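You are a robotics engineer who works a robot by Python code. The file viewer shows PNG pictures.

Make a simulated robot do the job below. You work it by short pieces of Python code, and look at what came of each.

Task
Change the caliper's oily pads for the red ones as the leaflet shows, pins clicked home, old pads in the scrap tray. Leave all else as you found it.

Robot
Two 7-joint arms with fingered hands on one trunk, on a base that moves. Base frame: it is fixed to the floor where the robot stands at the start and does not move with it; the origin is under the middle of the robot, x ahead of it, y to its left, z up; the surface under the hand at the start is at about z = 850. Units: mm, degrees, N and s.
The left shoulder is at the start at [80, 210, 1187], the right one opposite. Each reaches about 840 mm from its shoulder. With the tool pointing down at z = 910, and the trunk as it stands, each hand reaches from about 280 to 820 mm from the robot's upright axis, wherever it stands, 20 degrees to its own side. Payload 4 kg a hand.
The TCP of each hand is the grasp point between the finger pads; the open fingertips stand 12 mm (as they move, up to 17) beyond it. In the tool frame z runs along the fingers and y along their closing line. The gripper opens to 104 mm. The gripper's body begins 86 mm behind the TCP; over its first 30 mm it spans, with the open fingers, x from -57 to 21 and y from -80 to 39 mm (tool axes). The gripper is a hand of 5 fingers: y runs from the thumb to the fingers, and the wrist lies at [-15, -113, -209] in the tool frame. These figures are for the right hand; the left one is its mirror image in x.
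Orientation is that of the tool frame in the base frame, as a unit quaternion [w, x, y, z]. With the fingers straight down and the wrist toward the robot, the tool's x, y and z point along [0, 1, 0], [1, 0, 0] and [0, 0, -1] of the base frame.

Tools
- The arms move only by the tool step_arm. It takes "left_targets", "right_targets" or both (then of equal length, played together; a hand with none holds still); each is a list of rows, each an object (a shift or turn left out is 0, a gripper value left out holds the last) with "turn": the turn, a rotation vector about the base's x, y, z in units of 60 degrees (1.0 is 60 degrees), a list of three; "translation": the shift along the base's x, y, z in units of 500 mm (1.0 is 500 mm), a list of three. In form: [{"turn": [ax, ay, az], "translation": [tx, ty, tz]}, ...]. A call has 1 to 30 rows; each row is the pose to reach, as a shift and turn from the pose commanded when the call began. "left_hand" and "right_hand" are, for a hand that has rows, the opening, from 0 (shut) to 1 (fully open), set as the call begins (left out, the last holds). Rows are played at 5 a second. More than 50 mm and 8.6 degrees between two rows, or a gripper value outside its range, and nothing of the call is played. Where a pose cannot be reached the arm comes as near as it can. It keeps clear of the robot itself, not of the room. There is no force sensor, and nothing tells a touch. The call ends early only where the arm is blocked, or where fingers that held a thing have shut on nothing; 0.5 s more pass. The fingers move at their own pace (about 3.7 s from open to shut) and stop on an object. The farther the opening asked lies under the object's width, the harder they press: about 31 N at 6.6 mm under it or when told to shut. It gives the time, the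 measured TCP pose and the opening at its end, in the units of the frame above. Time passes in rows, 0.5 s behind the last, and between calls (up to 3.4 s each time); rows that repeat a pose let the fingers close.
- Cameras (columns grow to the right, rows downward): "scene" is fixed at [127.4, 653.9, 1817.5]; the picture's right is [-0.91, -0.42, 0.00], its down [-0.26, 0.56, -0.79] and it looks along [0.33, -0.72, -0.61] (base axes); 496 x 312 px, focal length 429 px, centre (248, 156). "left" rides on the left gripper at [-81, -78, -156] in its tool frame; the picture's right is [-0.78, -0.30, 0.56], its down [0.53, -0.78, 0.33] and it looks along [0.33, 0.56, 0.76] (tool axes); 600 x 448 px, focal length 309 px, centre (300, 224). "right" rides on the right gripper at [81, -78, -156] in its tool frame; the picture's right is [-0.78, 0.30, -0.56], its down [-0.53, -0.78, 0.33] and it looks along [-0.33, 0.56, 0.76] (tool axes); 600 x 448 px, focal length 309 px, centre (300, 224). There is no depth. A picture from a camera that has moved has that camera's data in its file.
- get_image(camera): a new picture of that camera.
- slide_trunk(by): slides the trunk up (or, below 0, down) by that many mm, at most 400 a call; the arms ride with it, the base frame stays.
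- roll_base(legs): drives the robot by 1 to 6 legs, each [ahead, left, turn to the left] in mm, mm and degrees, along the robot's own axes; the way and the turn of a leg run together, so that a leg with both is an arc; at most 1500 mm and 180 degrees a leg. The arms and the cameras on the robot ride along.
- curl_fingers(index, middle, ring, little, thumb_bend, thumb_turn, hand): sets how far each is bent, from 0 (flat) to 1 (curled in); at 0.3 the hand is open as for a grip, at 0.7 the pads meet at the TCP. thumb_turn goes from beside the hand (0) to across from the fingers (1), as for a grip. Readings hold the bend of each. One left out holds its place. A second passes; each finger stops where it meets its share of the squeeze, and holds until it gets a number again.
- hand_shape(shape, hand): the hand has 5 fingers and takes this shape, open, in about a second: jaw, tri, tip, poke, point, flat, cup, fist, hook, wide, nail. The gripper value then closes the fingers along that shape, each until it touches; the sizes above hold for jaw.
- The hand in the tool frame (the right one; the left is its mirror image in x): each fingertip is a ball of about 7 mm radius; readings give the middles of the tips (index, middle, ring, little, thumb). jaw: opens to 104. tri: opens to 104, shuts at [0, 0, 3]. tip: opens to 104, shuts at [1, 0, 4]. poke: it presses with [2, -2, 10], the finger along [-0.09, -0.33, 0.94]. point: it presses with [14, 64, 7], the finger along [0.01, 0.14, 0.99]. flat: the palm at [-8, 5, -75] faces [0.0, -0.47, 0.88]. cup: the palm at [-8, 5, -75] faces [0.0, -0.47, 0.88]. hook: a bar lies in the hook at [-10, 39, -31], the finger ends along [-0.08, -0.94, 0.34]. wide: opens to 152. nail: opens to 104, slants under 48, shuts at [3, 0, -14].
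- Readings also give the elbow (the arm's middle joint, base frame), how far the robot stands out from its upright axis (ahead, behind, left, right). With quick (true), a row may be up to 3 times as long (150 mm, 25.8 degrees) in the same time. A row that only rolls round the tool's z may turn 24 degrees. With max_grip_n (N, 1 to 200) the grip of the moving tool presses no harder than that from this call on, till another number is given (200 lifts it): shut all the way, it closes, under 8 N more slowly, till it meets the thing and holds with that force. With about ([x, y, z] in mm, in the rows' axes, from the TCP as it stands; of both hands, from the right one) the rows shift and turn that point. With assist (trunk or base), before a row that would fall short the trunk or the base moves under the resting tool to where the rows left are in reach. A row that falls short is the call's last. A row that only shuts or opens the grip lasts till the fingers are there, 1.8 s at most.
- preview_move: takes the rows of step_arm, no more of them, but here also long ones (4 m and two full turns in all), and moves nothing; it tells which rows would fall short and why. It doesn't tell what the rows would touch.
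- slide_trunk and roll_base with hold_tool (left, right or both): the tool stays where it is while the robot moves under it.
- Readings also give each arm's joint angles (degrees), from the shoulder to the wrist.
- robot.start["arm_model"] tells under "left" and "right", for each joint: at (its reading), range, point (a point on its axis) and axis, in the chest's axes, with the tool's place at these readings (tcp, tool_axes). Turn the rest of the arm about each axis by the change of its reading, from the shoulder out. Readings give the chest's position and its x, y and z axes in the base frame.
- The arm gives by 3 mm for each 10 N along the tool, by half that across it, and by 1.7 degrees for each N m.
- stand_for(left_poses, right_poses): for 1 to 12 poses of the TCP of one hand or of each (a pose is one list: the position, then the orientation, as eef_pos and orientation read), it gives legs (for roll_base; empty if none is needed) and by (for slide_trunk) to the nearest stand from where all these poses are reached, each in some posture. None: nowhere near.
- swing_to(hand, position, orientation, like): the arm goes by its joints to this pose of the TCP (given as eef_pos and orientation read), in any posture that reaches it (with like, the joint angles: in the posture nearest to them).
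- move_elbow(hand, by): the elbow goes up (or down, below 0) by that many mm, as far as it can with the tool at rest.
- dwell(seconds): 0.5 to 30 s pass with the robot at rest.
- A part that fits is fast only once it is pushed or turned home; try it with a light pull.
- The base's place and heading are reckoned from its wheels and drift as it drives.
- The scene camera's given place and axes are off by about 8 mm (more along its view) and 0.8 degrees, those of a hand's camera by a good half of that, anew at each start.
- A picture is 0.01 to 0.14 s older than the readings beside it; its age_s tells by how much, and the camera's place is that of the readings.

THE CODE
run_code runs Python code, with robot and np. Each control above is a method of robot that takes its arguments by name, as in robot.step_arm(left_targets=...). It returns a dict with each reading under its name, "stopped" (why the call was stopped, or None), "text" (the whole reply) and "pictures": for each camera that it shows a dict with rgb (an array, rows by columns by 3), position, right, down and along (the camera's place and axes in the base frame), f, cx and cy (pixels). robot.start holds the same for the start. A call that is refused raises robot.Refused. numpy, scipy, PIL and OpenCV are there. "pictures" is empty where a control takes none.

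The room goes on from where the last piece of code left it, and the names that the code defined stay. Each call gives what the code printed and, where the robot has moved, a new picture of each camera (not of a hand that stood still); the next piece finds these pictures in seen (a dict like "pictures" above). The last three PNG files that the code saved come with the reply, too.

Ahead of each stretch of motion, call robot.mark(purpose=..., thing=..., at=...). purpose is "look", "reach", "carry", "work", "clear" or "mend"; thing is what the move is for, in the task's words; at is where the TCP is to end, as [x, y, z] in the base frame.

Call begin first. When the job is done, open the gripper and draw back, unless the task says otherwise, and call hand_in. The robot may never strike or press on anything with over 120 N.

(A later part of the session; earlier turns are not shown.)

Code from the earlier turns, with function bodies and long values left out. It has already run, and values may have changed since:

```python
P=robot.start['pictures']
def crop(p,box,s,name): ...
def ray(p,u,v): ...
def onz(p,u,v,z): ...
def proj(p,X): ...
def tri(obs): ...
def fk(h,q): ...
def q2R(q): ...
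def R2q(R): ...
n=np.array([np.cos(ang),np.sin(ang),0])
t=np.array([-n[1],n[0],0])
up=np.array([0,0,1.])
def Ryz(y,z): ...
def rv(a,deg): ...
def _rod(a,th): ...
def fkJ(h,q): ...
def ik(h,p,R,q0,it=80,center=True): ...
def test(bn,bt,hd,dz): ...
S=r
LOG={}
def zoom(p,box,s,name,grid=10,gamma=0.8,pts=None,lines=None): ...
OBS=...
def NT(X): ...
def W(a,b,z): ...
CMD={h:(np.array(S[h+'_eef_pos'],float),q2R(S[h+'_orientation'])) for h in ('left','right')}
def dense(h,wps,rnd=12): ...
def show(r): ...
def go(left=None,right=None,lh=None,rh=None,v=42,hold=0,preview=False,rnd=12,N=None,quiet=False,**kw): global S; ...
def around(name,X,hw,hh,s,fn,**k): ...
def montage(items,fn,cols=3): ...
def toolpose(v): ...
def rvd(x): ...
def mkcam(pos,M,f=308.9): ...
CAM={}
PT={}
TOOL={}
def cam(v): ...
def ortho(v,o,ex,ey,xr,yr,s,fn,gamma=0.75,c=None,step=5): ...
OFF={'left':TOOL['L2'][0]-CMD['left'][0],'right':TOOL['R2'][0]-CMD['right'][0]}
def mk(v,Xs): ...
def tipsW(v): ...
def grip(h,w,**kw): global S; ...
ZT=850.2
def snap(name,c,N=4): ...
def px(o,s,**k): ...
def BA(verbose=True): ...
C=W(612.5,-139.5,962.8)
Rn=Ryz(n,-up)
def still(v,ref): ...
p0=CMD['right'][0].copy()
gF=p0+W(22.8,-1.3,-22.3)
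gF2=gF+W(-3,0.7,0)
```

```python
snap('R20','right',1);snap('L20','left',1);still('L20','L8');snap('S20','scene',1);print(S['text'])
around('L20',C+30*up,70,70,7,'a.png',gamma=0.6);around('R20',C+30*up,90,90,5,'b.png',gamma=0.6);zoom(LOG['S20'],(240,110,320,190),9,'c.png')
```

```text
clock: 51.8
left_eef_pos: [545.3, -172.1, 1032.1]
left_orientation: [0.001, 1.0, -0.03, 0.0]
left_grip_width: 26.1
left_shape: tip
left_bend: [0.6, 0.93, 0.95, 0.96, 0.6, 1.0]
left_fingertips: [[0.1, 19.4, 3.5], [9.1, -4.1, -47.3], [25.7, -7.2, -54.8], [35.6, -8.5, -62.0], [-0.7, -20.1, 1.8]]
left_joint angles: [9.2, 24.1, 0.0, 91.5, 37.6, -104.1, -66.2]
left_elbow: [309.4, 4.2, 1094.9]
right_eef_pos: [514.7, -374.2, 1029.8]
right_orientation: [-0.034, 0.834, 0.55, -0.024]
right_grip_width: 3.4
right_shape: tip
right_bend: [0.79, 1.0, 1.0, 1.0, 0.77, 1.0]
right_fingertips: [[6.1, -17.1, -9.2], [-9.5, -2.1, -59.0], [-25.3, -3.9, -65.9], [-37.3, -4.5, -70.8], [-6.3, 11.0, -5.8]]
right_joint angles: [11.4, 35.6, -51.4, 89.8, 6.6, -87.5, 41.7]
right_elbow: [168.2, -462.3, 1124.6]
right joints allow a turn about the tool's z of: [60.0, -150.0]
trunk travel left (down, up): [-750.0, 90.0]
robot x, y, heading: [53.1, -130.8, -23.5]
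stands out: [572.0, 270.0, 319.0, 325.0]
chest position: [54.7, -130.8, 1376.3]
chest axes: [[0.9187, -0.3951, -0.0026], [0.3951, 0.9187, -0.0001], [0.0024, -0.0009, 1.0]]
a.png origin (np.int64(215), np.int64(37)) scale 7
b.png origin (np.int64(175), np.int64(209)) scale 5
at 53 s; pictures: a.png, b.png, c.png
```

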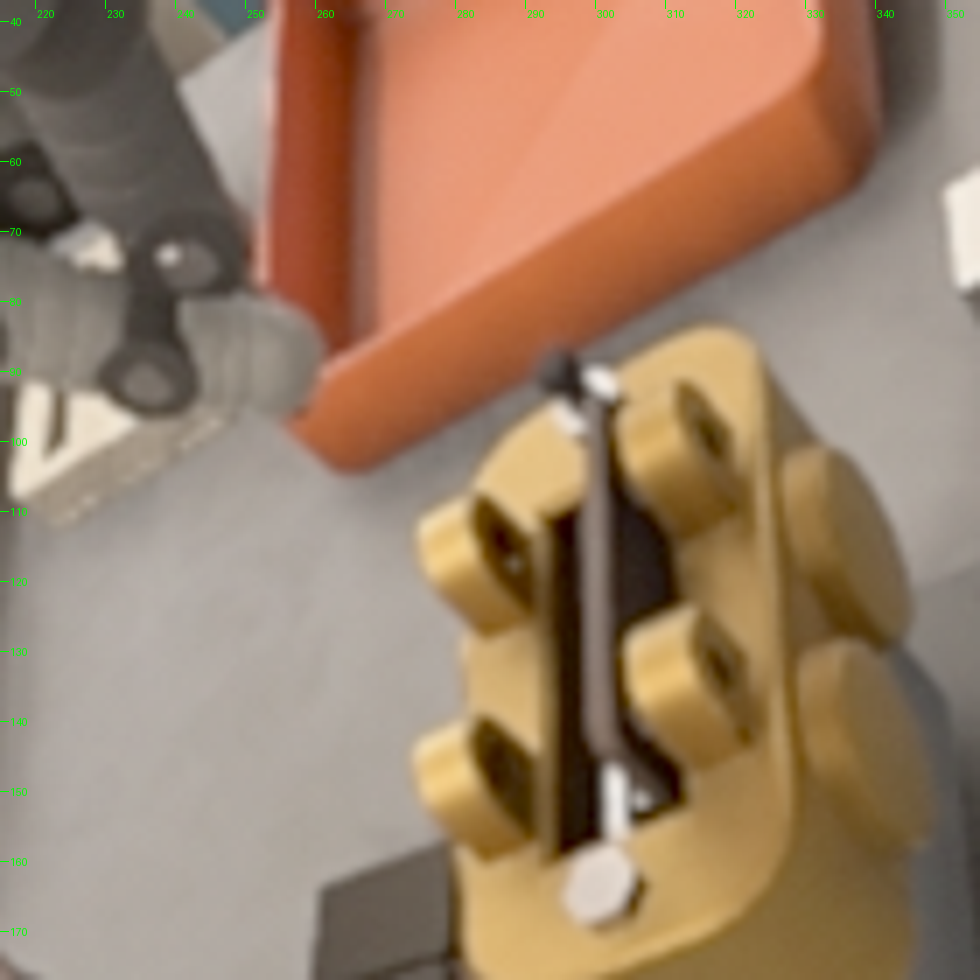

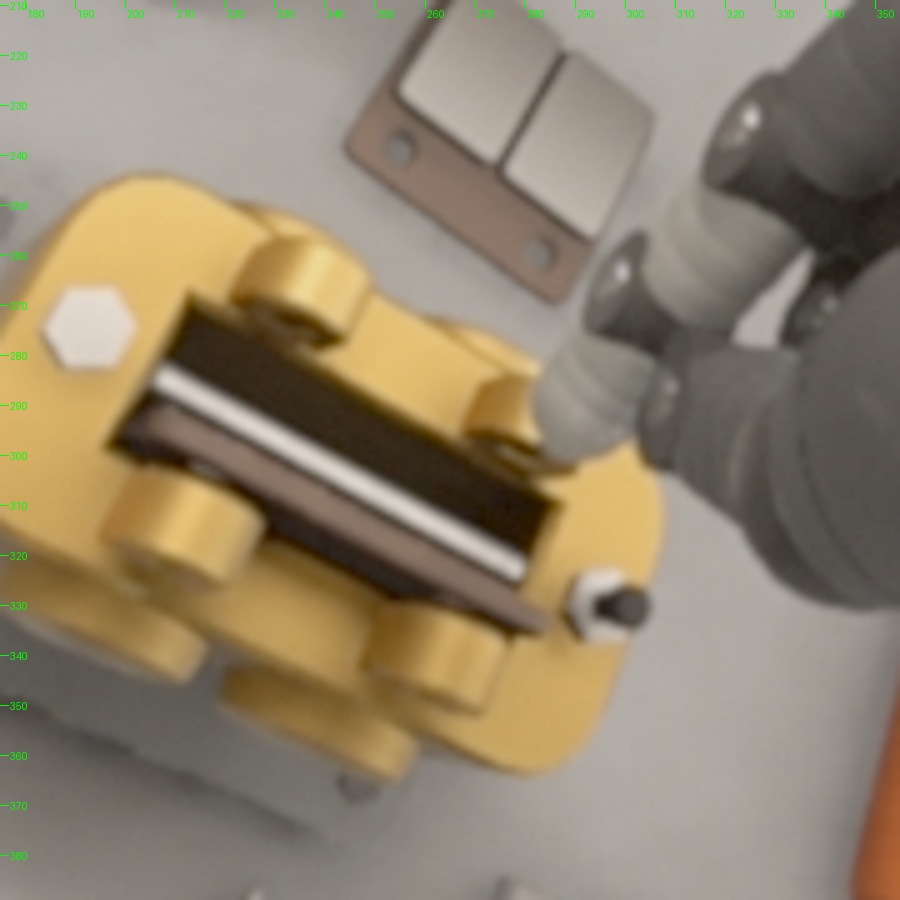

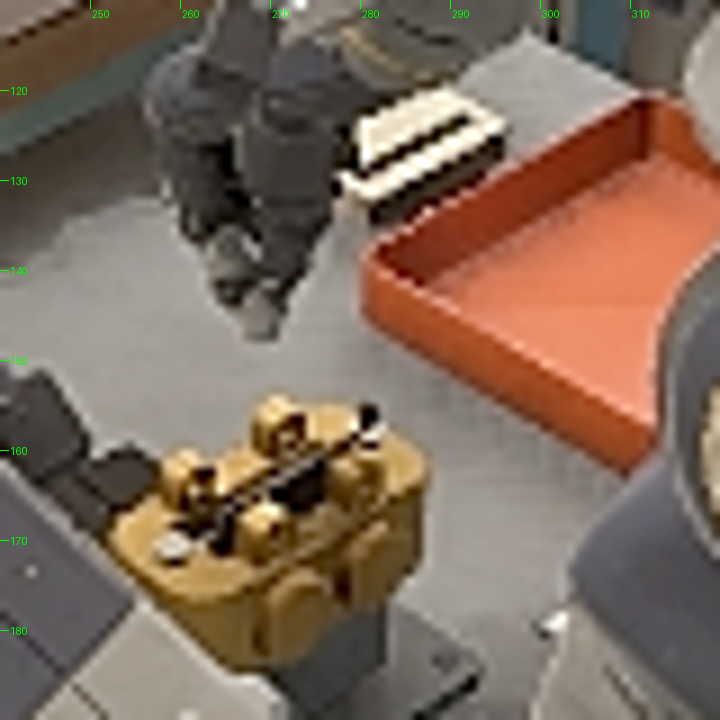

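```python
snap('R20','right');snap('L20','left');still('L20','L8')
OBS['R20']=px((175,209),5,hex=(91,326),nip=(629,608))
BA(False)
zoom(LOG['R20'],(0,0,600,448),2,'a.png',grid=50)
ortho('R20',W(700,-160,ZT+4),-t,n,(-110,70),(-50,100),7,'b.png',step=10)
ortho('R20',C-9*up,-t,n,(-60,60),(-35,40),10,'c.png',gamma=0.5)
print(NT(tri([(cam('R16'),219,193),(cam('L1'),388.5,295.5)])[0]))
print(NT(tri([(cam('L1'),229.5,120),(P['scene'],80+866/7,95+28/7)])[0]))
for uv in [(251,95),(330.5,46)]: print(NT(onz(cam('L8'),*uv,ZT+30)))
```

```text
cost 61.85993603405493 mounts [-0.3   2.29  2.18  0.23  0.32  0.62] [ 4.14 -1.02 -3.42 -0.31 -0.03  0.2 ] off [-1.51  1.3   0.94] [-1.5   2.1   2.01]
[714.02 -81.63 853.4 ]
[ 885.84  -74.81 1096.8 ]
[ 767.1  -352.56  880.2 ]
[ 600.16 -353.17  880.2 ]
at 53 s; pictures: a.png, b.png, c.png
```

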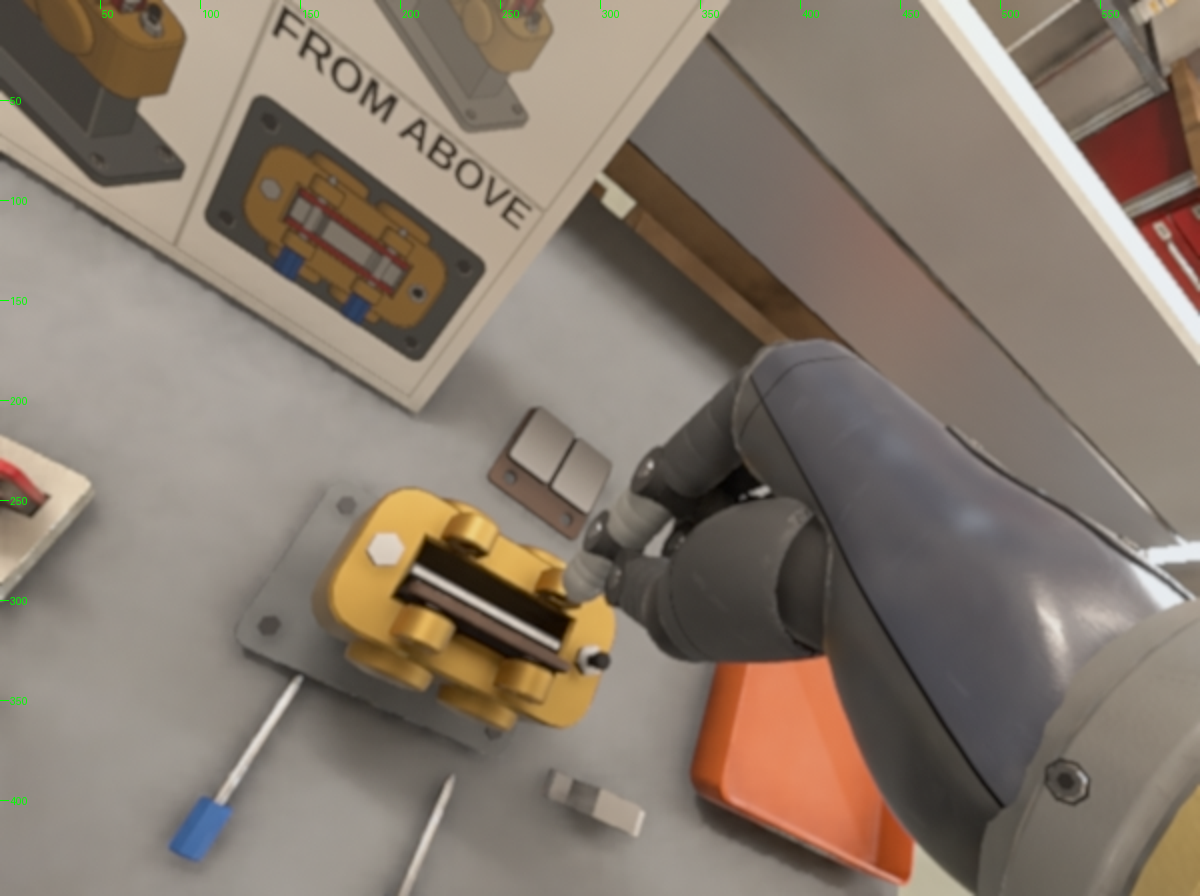

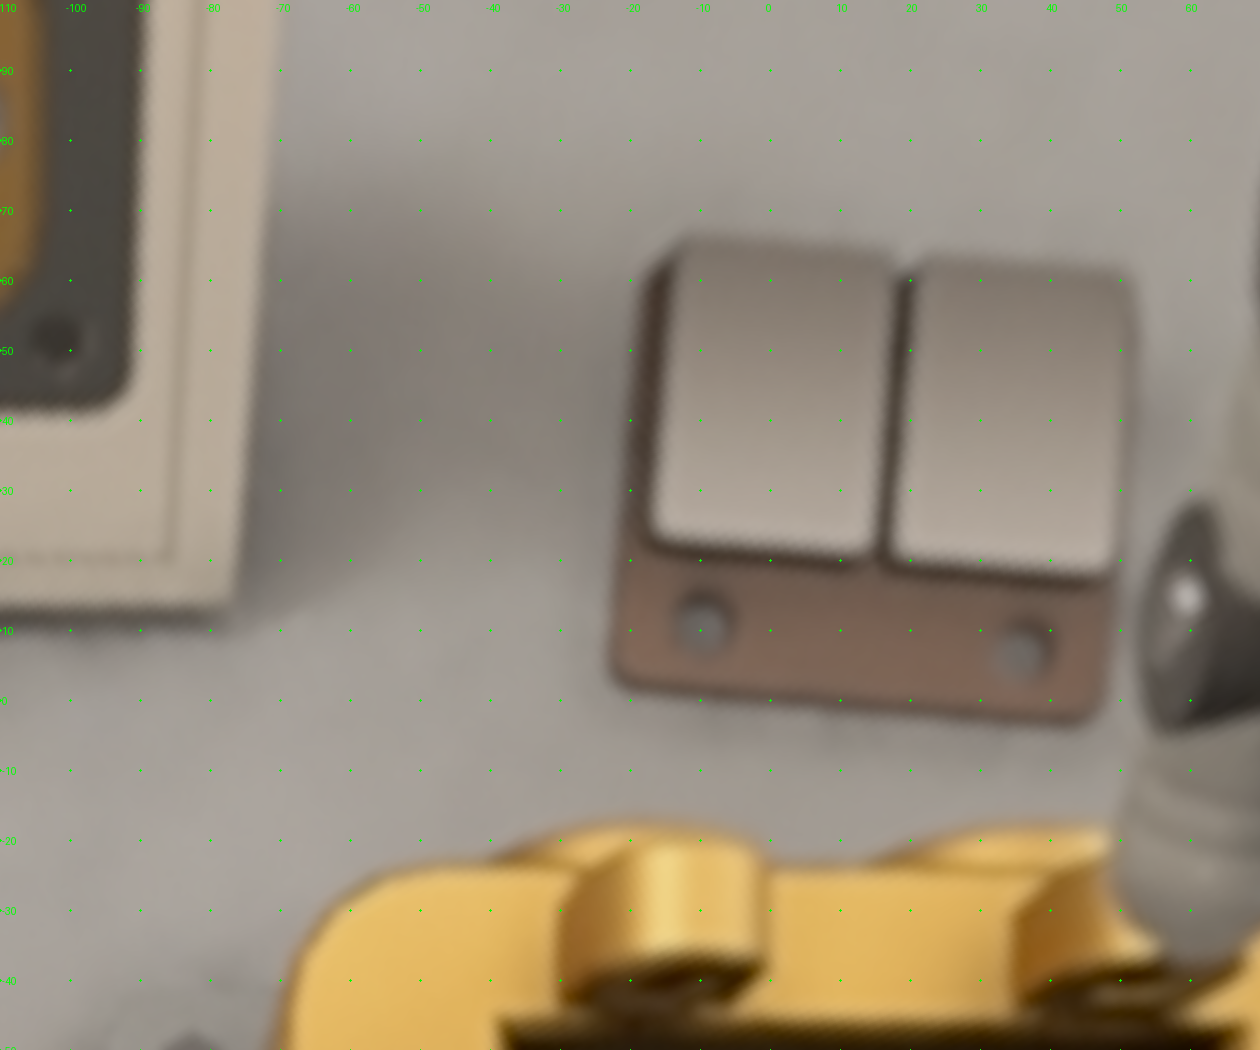

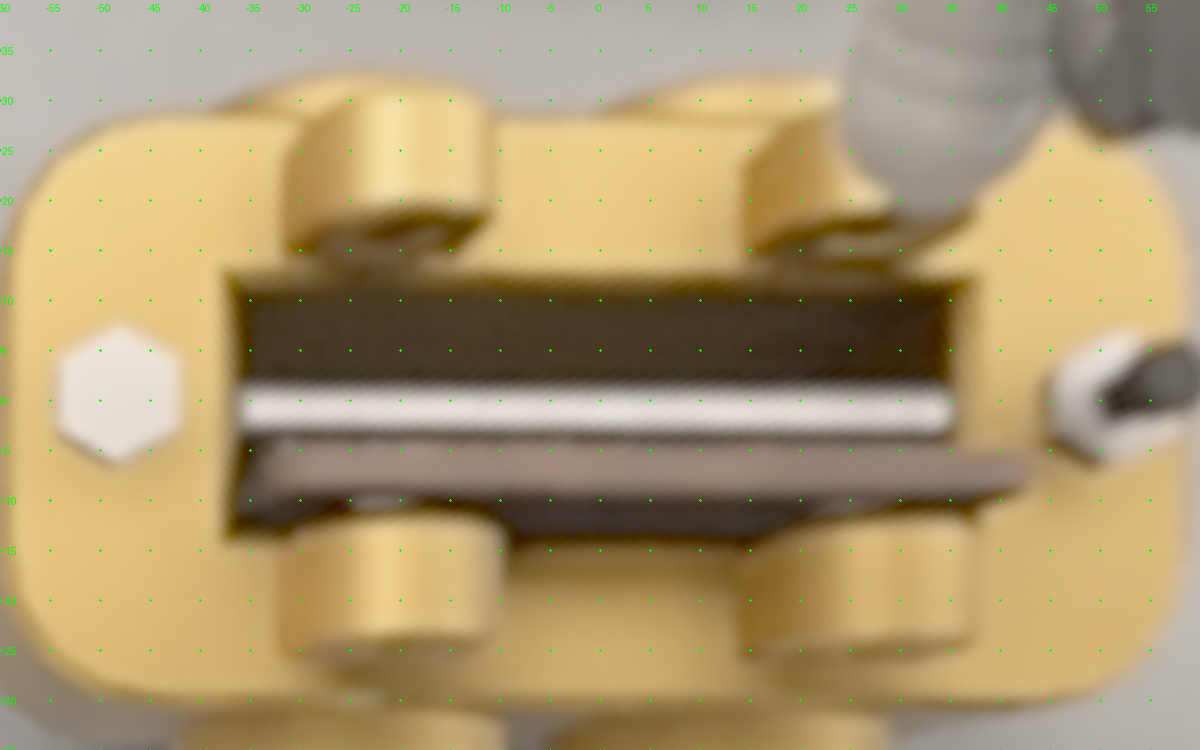

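```python
robot.mark(purpose="reach",thing="near oily pad",at=(C-10*n+4*up).tolist())
S=robot.hand_shape(shape='tri',hand='right');print(S['right_fingertips'],S['right_bend'])
OFF['right']=W(-0.5,2.2,2.0)
go(right=[(C-10.3*n+26*up-OFF['right'],Rn)],rh=16,v=8,hold=8)
snap('R21','right');snap('L21','left');still('L21','L8');print(S['right_fingertips'])
ortho('L21',C,-n,up,(-60,50),(-30,70),8,'a.png',gamma=0.6);around('R21',C,90,80,6,'b.png',gamma=0.6)
```

```text
[[10.4, 57.5, 3.2], [-8.5, 56.4, 4.6], [-25.3, -5.6, -56.6], [-36.6, -7.6, -62.6], [-2.4, -56.5, 1.9]] [0.31, 0.32, 0.96, 0.97, 0.33, 0.98]
t 57.3 stopped None
  left NT [ 568.99   57.67 1032.1 ] dev [-1.01  2.67  2.1 ] [-0.11 -0.04 -0.14] w 26.1 tips [0.1, 19.4, 3.5] [-0.7, -20.1, 1.8] q [   9.   24.    0.   92.   38. -104.  -66.]
  right NT [ 602.17 -139.71  988.2 ] dev [-0.53  1.99  1.4 ] [-0.32 -0.07  0.14] w 16.2 tips [9.2, 14.6, 3.5] [0.0, -16.0, 2.4] q [ 16.  25. -56.  93.  -4. -79.  43.]
[[9.2, 14.6, 3.5], [-9.0, 14.8, 4.0], [-24.4, -6.7, -54.9], [-37.1, -7.8, -60.9], [0.0, -16.0, 2.4]]
b.png origin (np.int64(190), np.int64(194)) scale 6
at 57 s; pictures: scene, right, a.png, b.png
```

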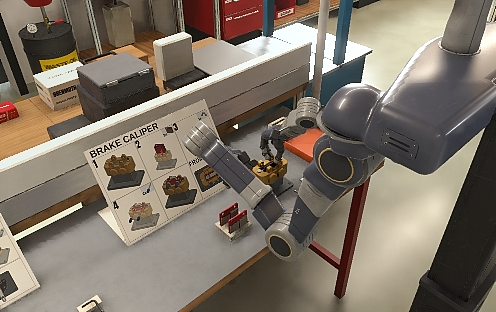

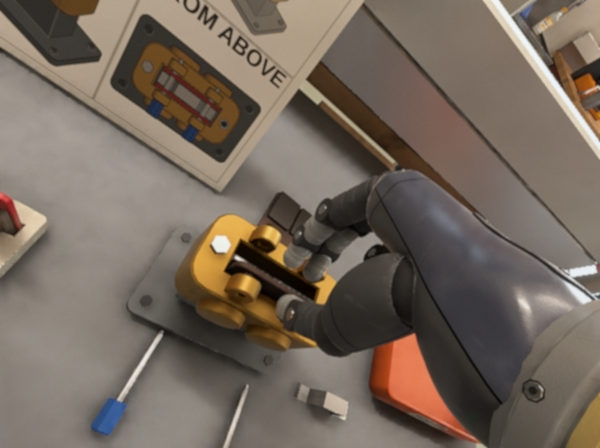

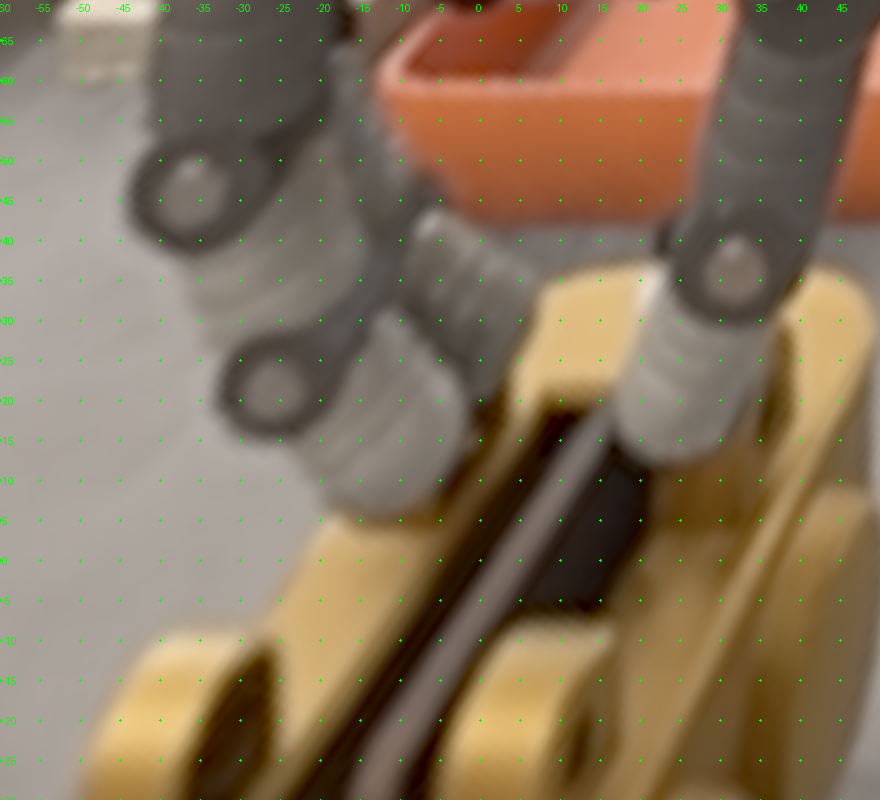

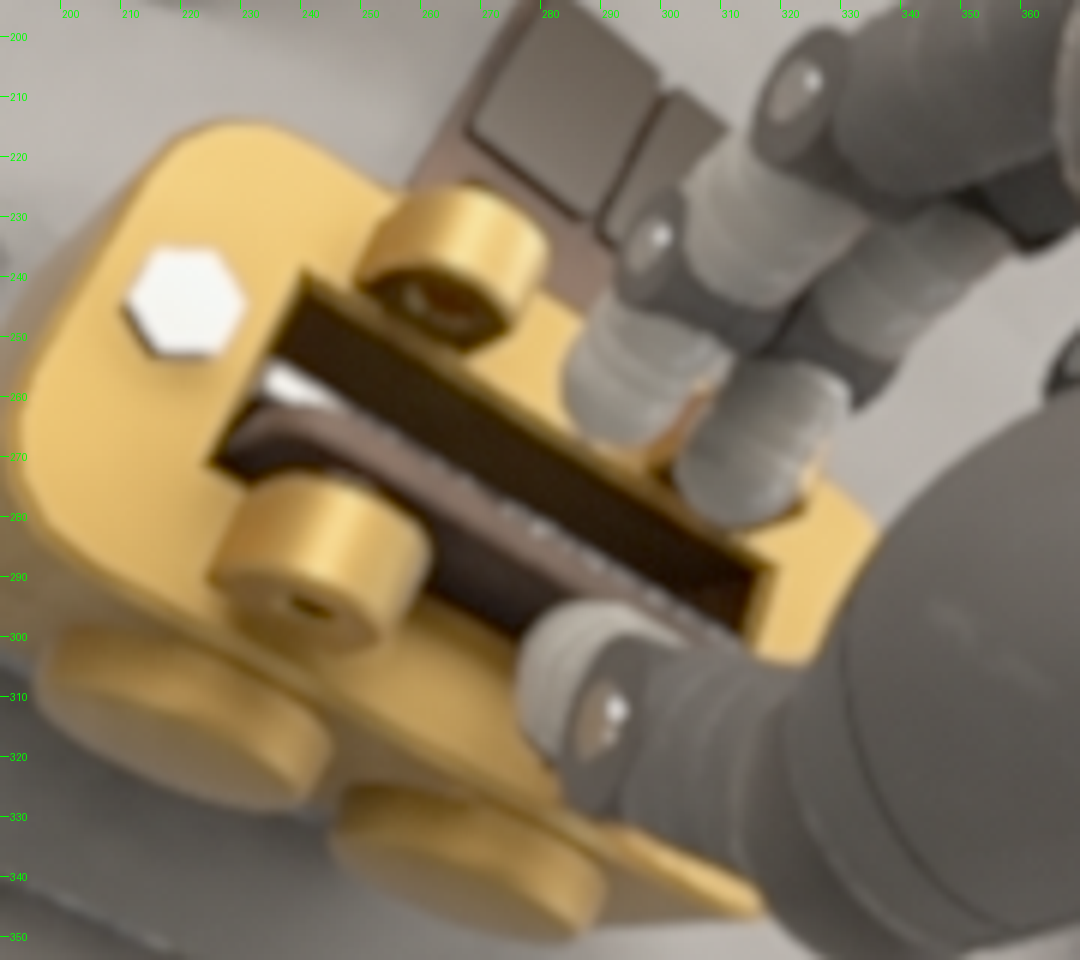

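```python
gN=C-10.2*n+3.7*up-OFF['right']
go(right=[(gN,None)],rh=11,v=8)
grip('right',0,max_grip_n=13)
snap('R22','right');snap('L22','left');still('L22','L8');print(S['right_fingertips'],S['right_bend'])
ortho('L22',C,-n,up,(-60,50),(-40,60),8,'a.png',gamma=0.6);around('R22',C,80,70,6,'b.png',gamma=0.6)
```

```text
t 58.6 stopped None
  left NT [ 569.14   57.84 1032.1 ] dev [-0.86  2.84  2.1 ] [-0.11 -0.04 -0.14] w 26.1 tips [0.1, 19.4, 3.5] [-0.7, -20.1, 1.8] q [   9.   24.    0.   91.   38. -104.  -66.]
  right NT [ 601.66 -140.04  967.1 ] dev [-1.14  1.66  2.6 ] [-0.32 -0.07  0.14] w 10.7 tips [9.3, 12.5, 3.6] [0.1, -14.4, 3.2] q [ 16.  23. -56.  90.  -6. -75.  43.]
t 59.9 stopped None
  left NT [ 568.99   57.67 1032.1 ] dev [-1.01  2.67  2.1 ] [-0.11 -0.04 -0.14] w 26.1 tips [0.1, 19.4, 3.5] [-0.7, -20.1, 1.8] q [   9.   24.    0.   92.   38. -104.  -66.]
  right NT [ 602.12 -139.84  967.2 ] dev [-0.68  1.86  2.7 ] [-0.32 -0.07  0.14] w 0.1 tips [9.2, 5.9, 4.1] [0.8, -8.1, 2.9] q [ 16.  23. -56.  90.  -6. -75.  43.]
[[9.2, 5.9, 4.1], [-8.8, 5.9, 2.9], [-24.9, -7.1, -61.3], [-35.8, -7.9, -66.4], [0.8, -8.1, 2.9]] [0.69, 0.7, 0.99, 1.0, 0.7, 1.0]
b.png origin (np.int64(222), np.int64(197)) scale 6
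at 60 s; pictures: scene, right, a.png, b.png
```

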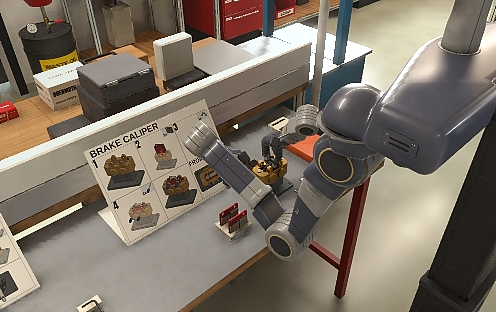

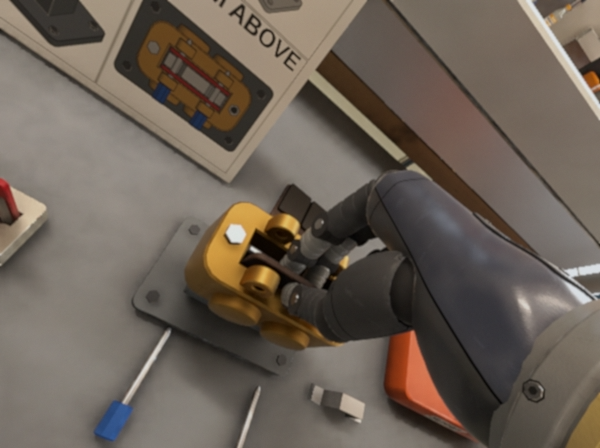

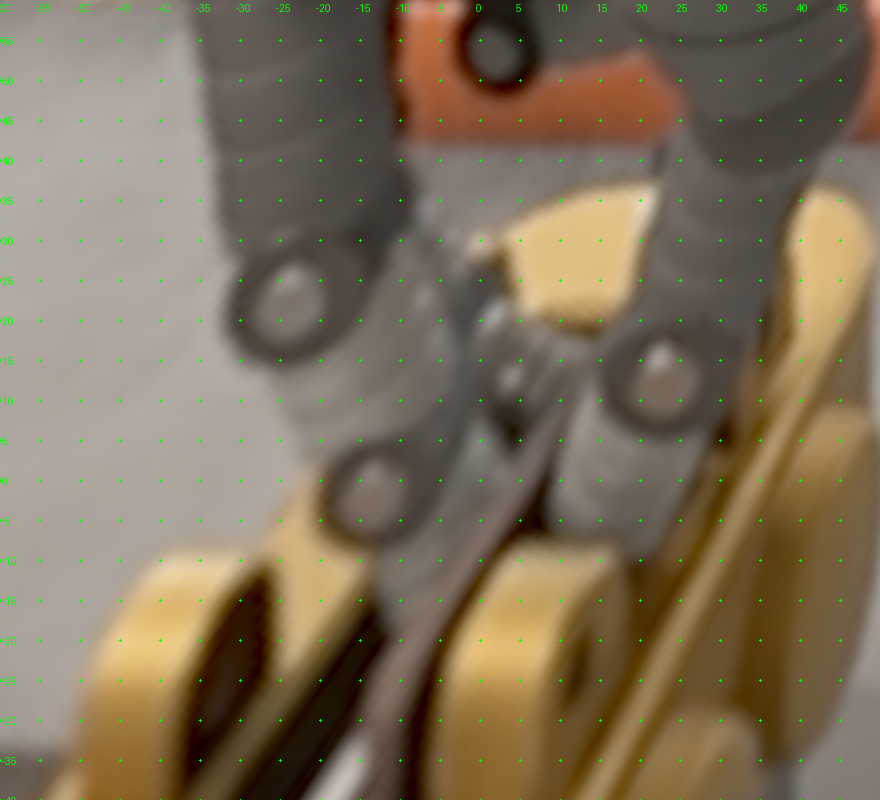

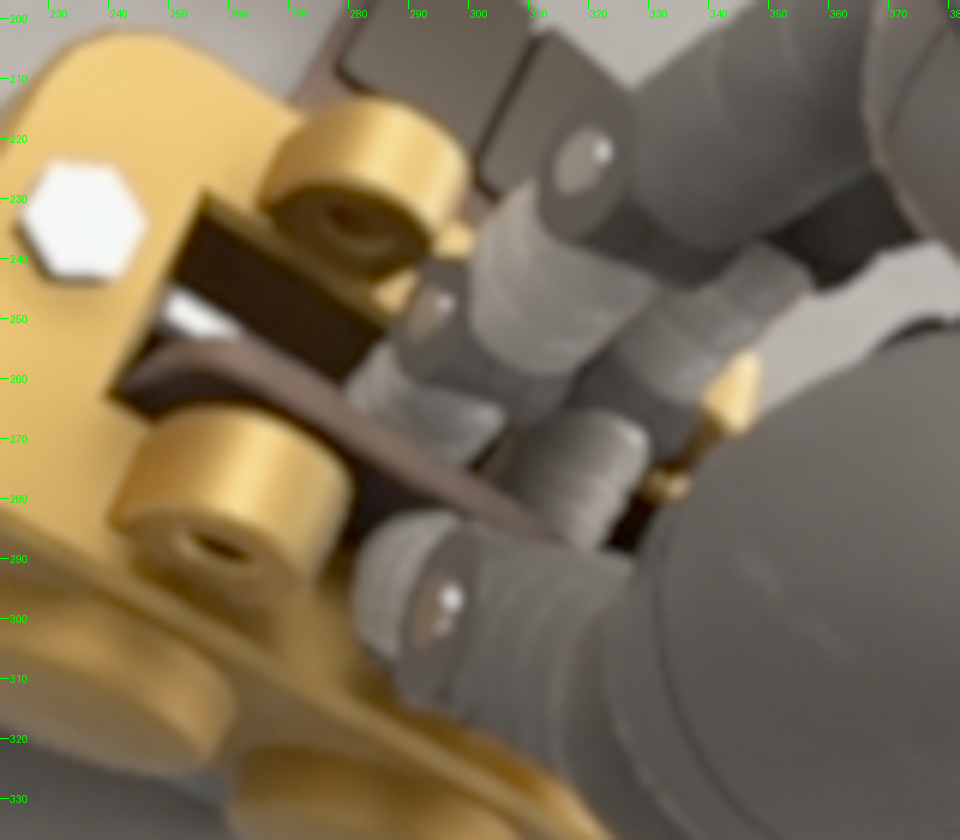

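```python
robot.mark(purpose="work",thing="near oily pad",at=(gN+70*up).tolist())
go(right=[(gN+32*up,None)],v=9)
snap('R23','right');snap('L23','left');still('L23','L8');print(S['right_fingertips'],S['right_bend'])
montage([('R22',(290,280),55,5),('R23',(290,280),55,5),('L22',(290,115),55,5),('L23',(290,115),55,5)],'a.png',2)
```

```text
t 61.4 stopped None
  left NT [ 568.95   57.76 1031.9 ] dev [-1.05  2.76  1.9 ] [-0.11 -0.04 -0.14] w 26.1 tips [0.1, 19.4, 3.5] [-0.7, -20.1, 1.8] q [   9.   24.    0.   92.   38. -104.  -66.]
  right NT [ 601.13 -139.07  998.6 ] dev [-1.67  2.63  2.1 ] [-0.32 -0.07  0.14] w 0.1 tips [8.4, 5.9, 4.4] [-0.5, -8.0, 3.3] q [ 16.  26. -56.  94.  -3. -80.  43.]
[[8.4, 5.9, 4.4], [-8.8, 5.9, 2.9], [-25.6, -4.1, -65.4], [-37.5, -5.1, -71.0], [-0.5, -8.0, 3.3]] [0.69, 0.7, 1.0, 1.0, 0.7, 1.0]
at 61 s; pictures: scene, right, a.png
```

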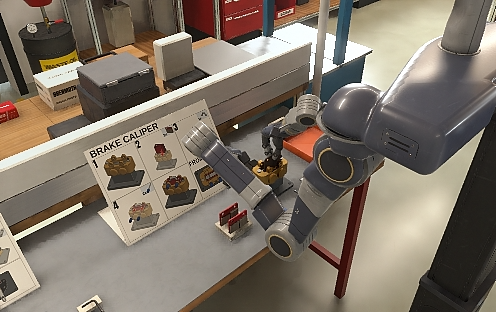

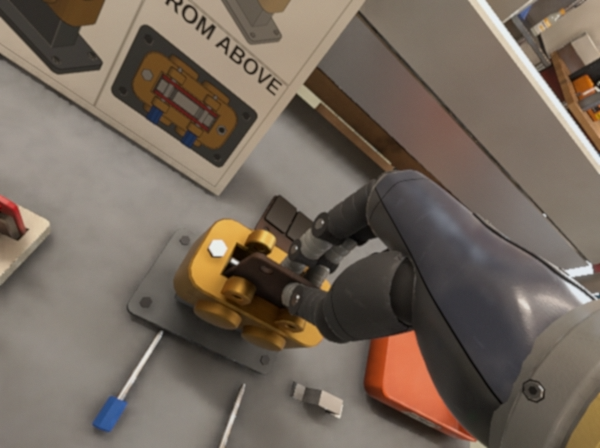

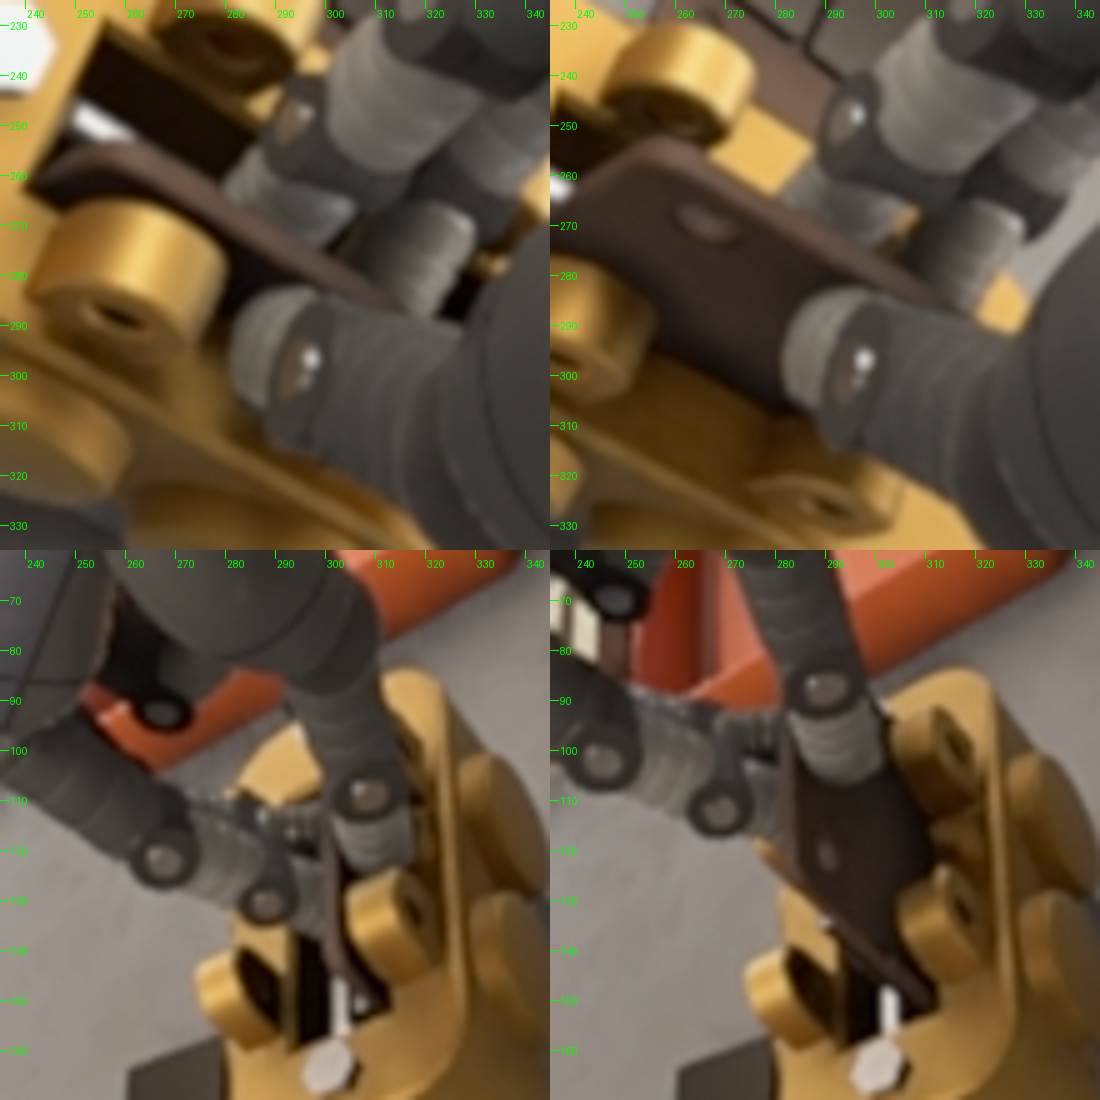

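```python
go(right=[(gN+74*up,None)],v=13)
snap('R24','right');snap('L24','left');still('L24','L8');print(S['right_fingertips'],S['right_bend'])
montage([('R23',(290,280),55,5),('R24',(290,280),55,5),('L23',(275,95),55,5),('L24',(275,95),55,5)],'a.png',2)
tr1=W(690,-482,904)-OFF['right'];Rtr=rv(t,-35)@Rn
go(right=[(gN+76*up-110*t,None),(tr1+50*up,rv(t,-30)@Rn),(tr1,Rtr)],preview=True,rnd=35)
```

```text
t 62.7 stopped None
  left NT [ 569.09   57.71 1032.  ] dev [-0.91  2.71  2.  ] [-0.11 -0.04 -0.14] w 26.1 tips [0.1, 19.4, 3.5] [-0.7, -20.1, 1.8] q [   9.   24.    0.   92.   38. -104.  -66.]
  right NT [ 601.   -139.78 1040.9 ] dev [-1.8   1.92  2.4 ] [-0.32 -0.07  0.14] w 0.2 tips [8.4, 5.9, 4.4] [-1.7, -7.0, 2.7] q [ 14.  30. -54.  98.  -0. -88.  42.]
[[8.4, 5.9, 4.4], [-9.5, 7.0, 2.9], [-25.6, -4.1, -65.4], [-37.5, -5.1, -71.0], [-1.7, -7.0, 2.7]] [0.7, 0.7, 1.0, 1.0, 0.7, 1.0]
every row is in reach
right fingertips at the last pose, as now bent (base frame): [[452.0, -711.0, 904.0], [445.0, -727.0, 905.0], [395.0, -723.0, 955.0], [386.0, -732.0, 959.0], [437.0, -715.0, 898.0]]
at 63 s; pictures: scene, right, a.png
```

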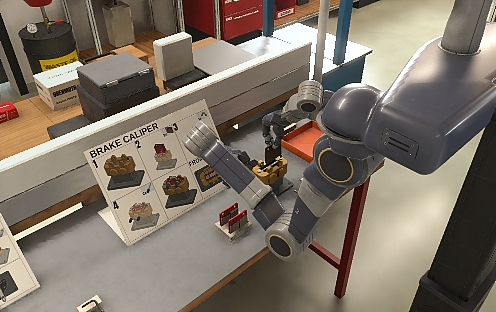

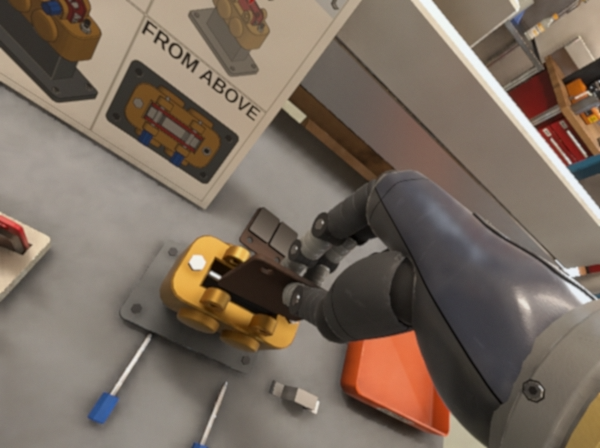

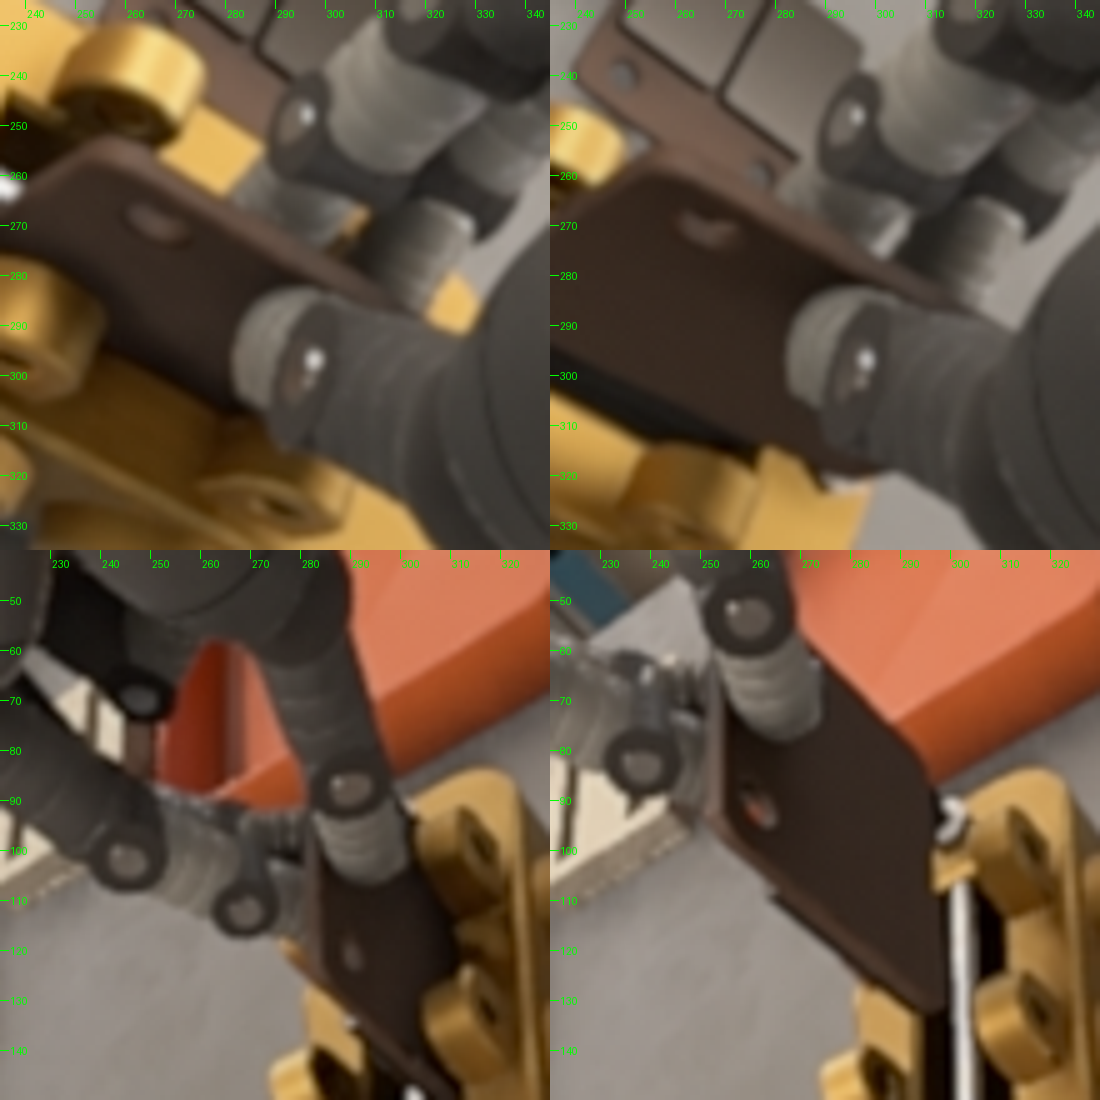

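```python
robot.mark(purpose="carry",thing="near oily pad",at=(tr1+OFF['right']).tolist())
go(right=[(gN+76*up-110*t,None),(tr1+55*up+10*t,rv(t,-12)@Rn),(tr1,Rtr)],rnd=35,v=30)
snap('R25','right');snap('L25','left');still('L25','L8');print(S['right_fingertips'])
zoom(LOG['R25'],(120,160,400,400),4,'a.png')
```

```text
t 67.2 stopped None
  left NT [ 568.78   57.14 1032.3 ] dev [-1.22  2.14  2.3 ] [-0.11 -0.04 -0.14] w 26.1 tips [0.1, 19.4, 3.5] [-0.7, -20.1, 1.8] q [   9.   24.    0.   92.   38. -104.  -66.]
  right NT [ 688.33 -484.88  902.1 ] dev [-2.17 -0.68  0.1 ] [-0.03 -0.07 -0.16] w 0.4 tips [8.4, 5.9, 4.4] [-1.7, -7.0, 2.7] q [ 61.  18. -43.  58. 100. -22. -94.]
[[8.4, 5.9, 4.4], [-9.5, 7.0, 2.9], [-25.6, -4.1, -65.4], [-37.5, -5.1, -71.0], [-1.7, -7.0, 2.7]]
at 67 s; pictures: scene, right, a.png
```

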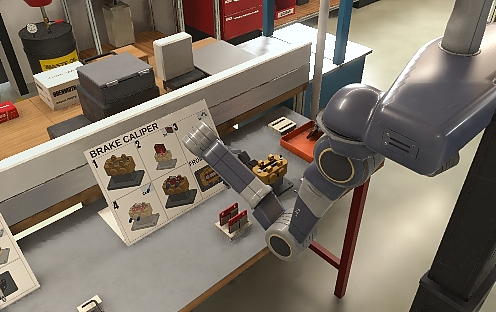

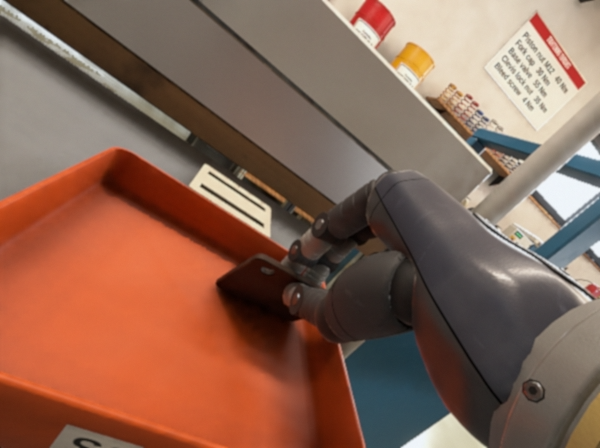

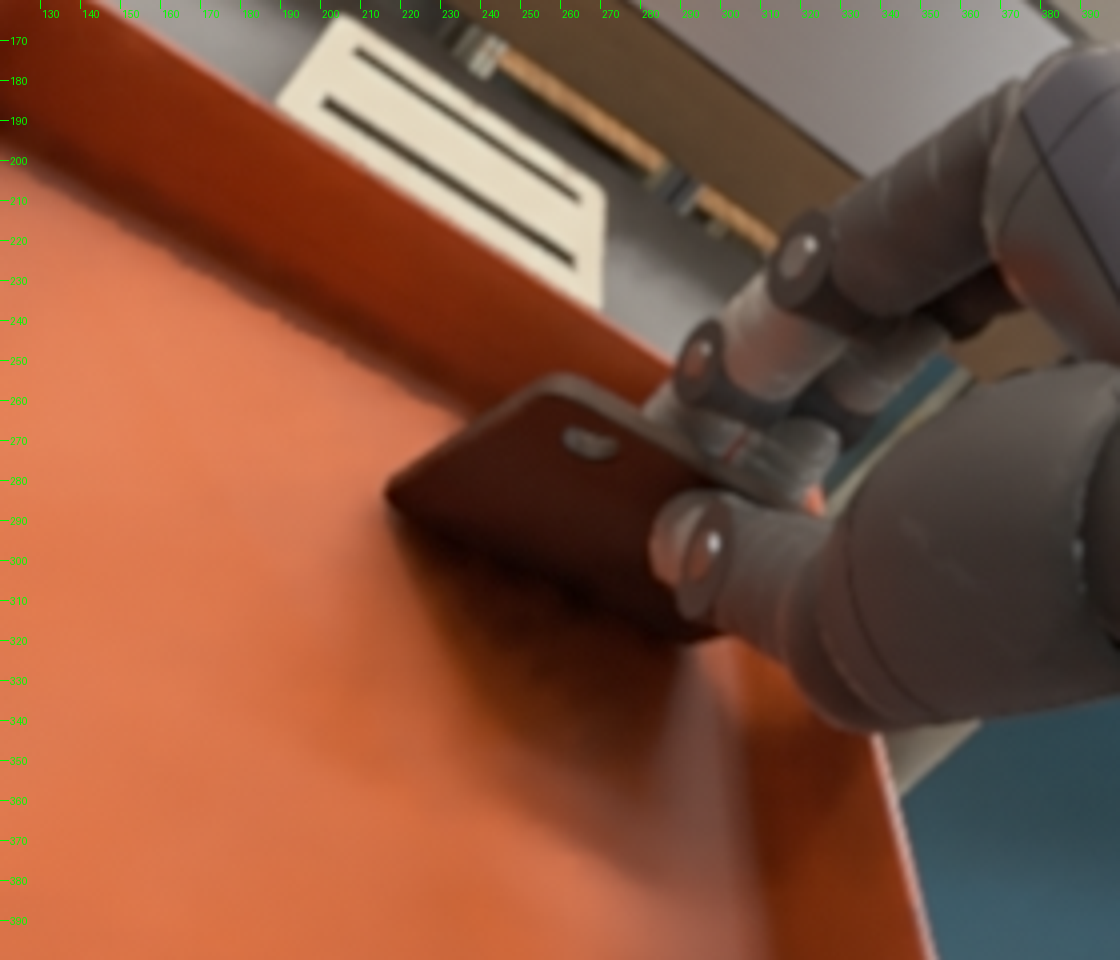

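```python
robot.mark(purpose="clear",thing="near oily pad",at=(tr1-25*n+60*up).tolist())
go(right=[(tr1-26*n-4*up,None)],rh=28,N=6)
gX=W(738,-175.4,ZT+12.2);RX=rv(up,-4.3)@rv(t,2)@Rn
robot.mark(purpose="mend",thing="fallen oily pad",at=gX.tolist())
go(right=[(tr1-26*n+65*up,rv(t,-25)@Rn),(gX+105*up-20*t,RX),(gX+25*up-OFF['right'],RX)],rh=52,rnd=30,v=40)
snap('R26','right');snap('L26','left');still('L26','L8');print(S['right_fingertips'],NT(toolpose('R26')[0]-CMD['right'][0]))
ortho('R26',W(700,-160,ZT+4),-t,n,(-90,70),(-60,100),6,'a.png',step=10);zoom(LOG['L26'],(150,0,400,230),4,'b.png')
```

```text
t 68.8 stopped None
  left NT [ 568.96   57.   1032.2 ] dev [-1.04  2.    2.2 ] [-0.11 -0.04 -0.14] w 26.1 tips [0.1, 19.4, 3.5] [-0.7, -20.1, 1.8] q [   9.   24.    0.   92.   38. -104.  -66.]
  right NT [ 662.5  -483.81  899.4 ] dev [-2.    0.39  1.4 ] [ 0.12 -0.04 -0.12] w 27.3 tips [8.9, 20.4, 4.1] [-0.2, -21.8, 3.4] q [ 67.  13. -43.  62.  95. -26. -94.]
t 72.3 stopped None
  left NT [ 569.05   57.8  1032.  ] dev [-0.95  2.8   2.  ] [-0.11 -0.04 -0.14] w 26.1 tips [0.1, 19.4, 3.5] [-0.7, -20.1, 1.8] q [   9.   24.    0.   92.   38. -104.  -66.]
  right NT [ 737.27 -175.05  887.  ] dev [-1.23  2.55  1.6 ] [-0.25  0.04 -0.23] w 50.7 tips [8.8, 32.8, 3.9] [0.2, -34.2, 3.0] q [  2.  42. -45.  45.   5. -51.  43.]
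[[8.8, 32.8, 3.9], [-8.2, 32.5, 3.3], [-25.5, -6.6, -55.4], [-35.5, -9.0, -61.9], [0.2, -34.2, 3.0]] [-0.68  2.6   1.54]
at 72 s; pictures: scene, right, a.png, b.png
```

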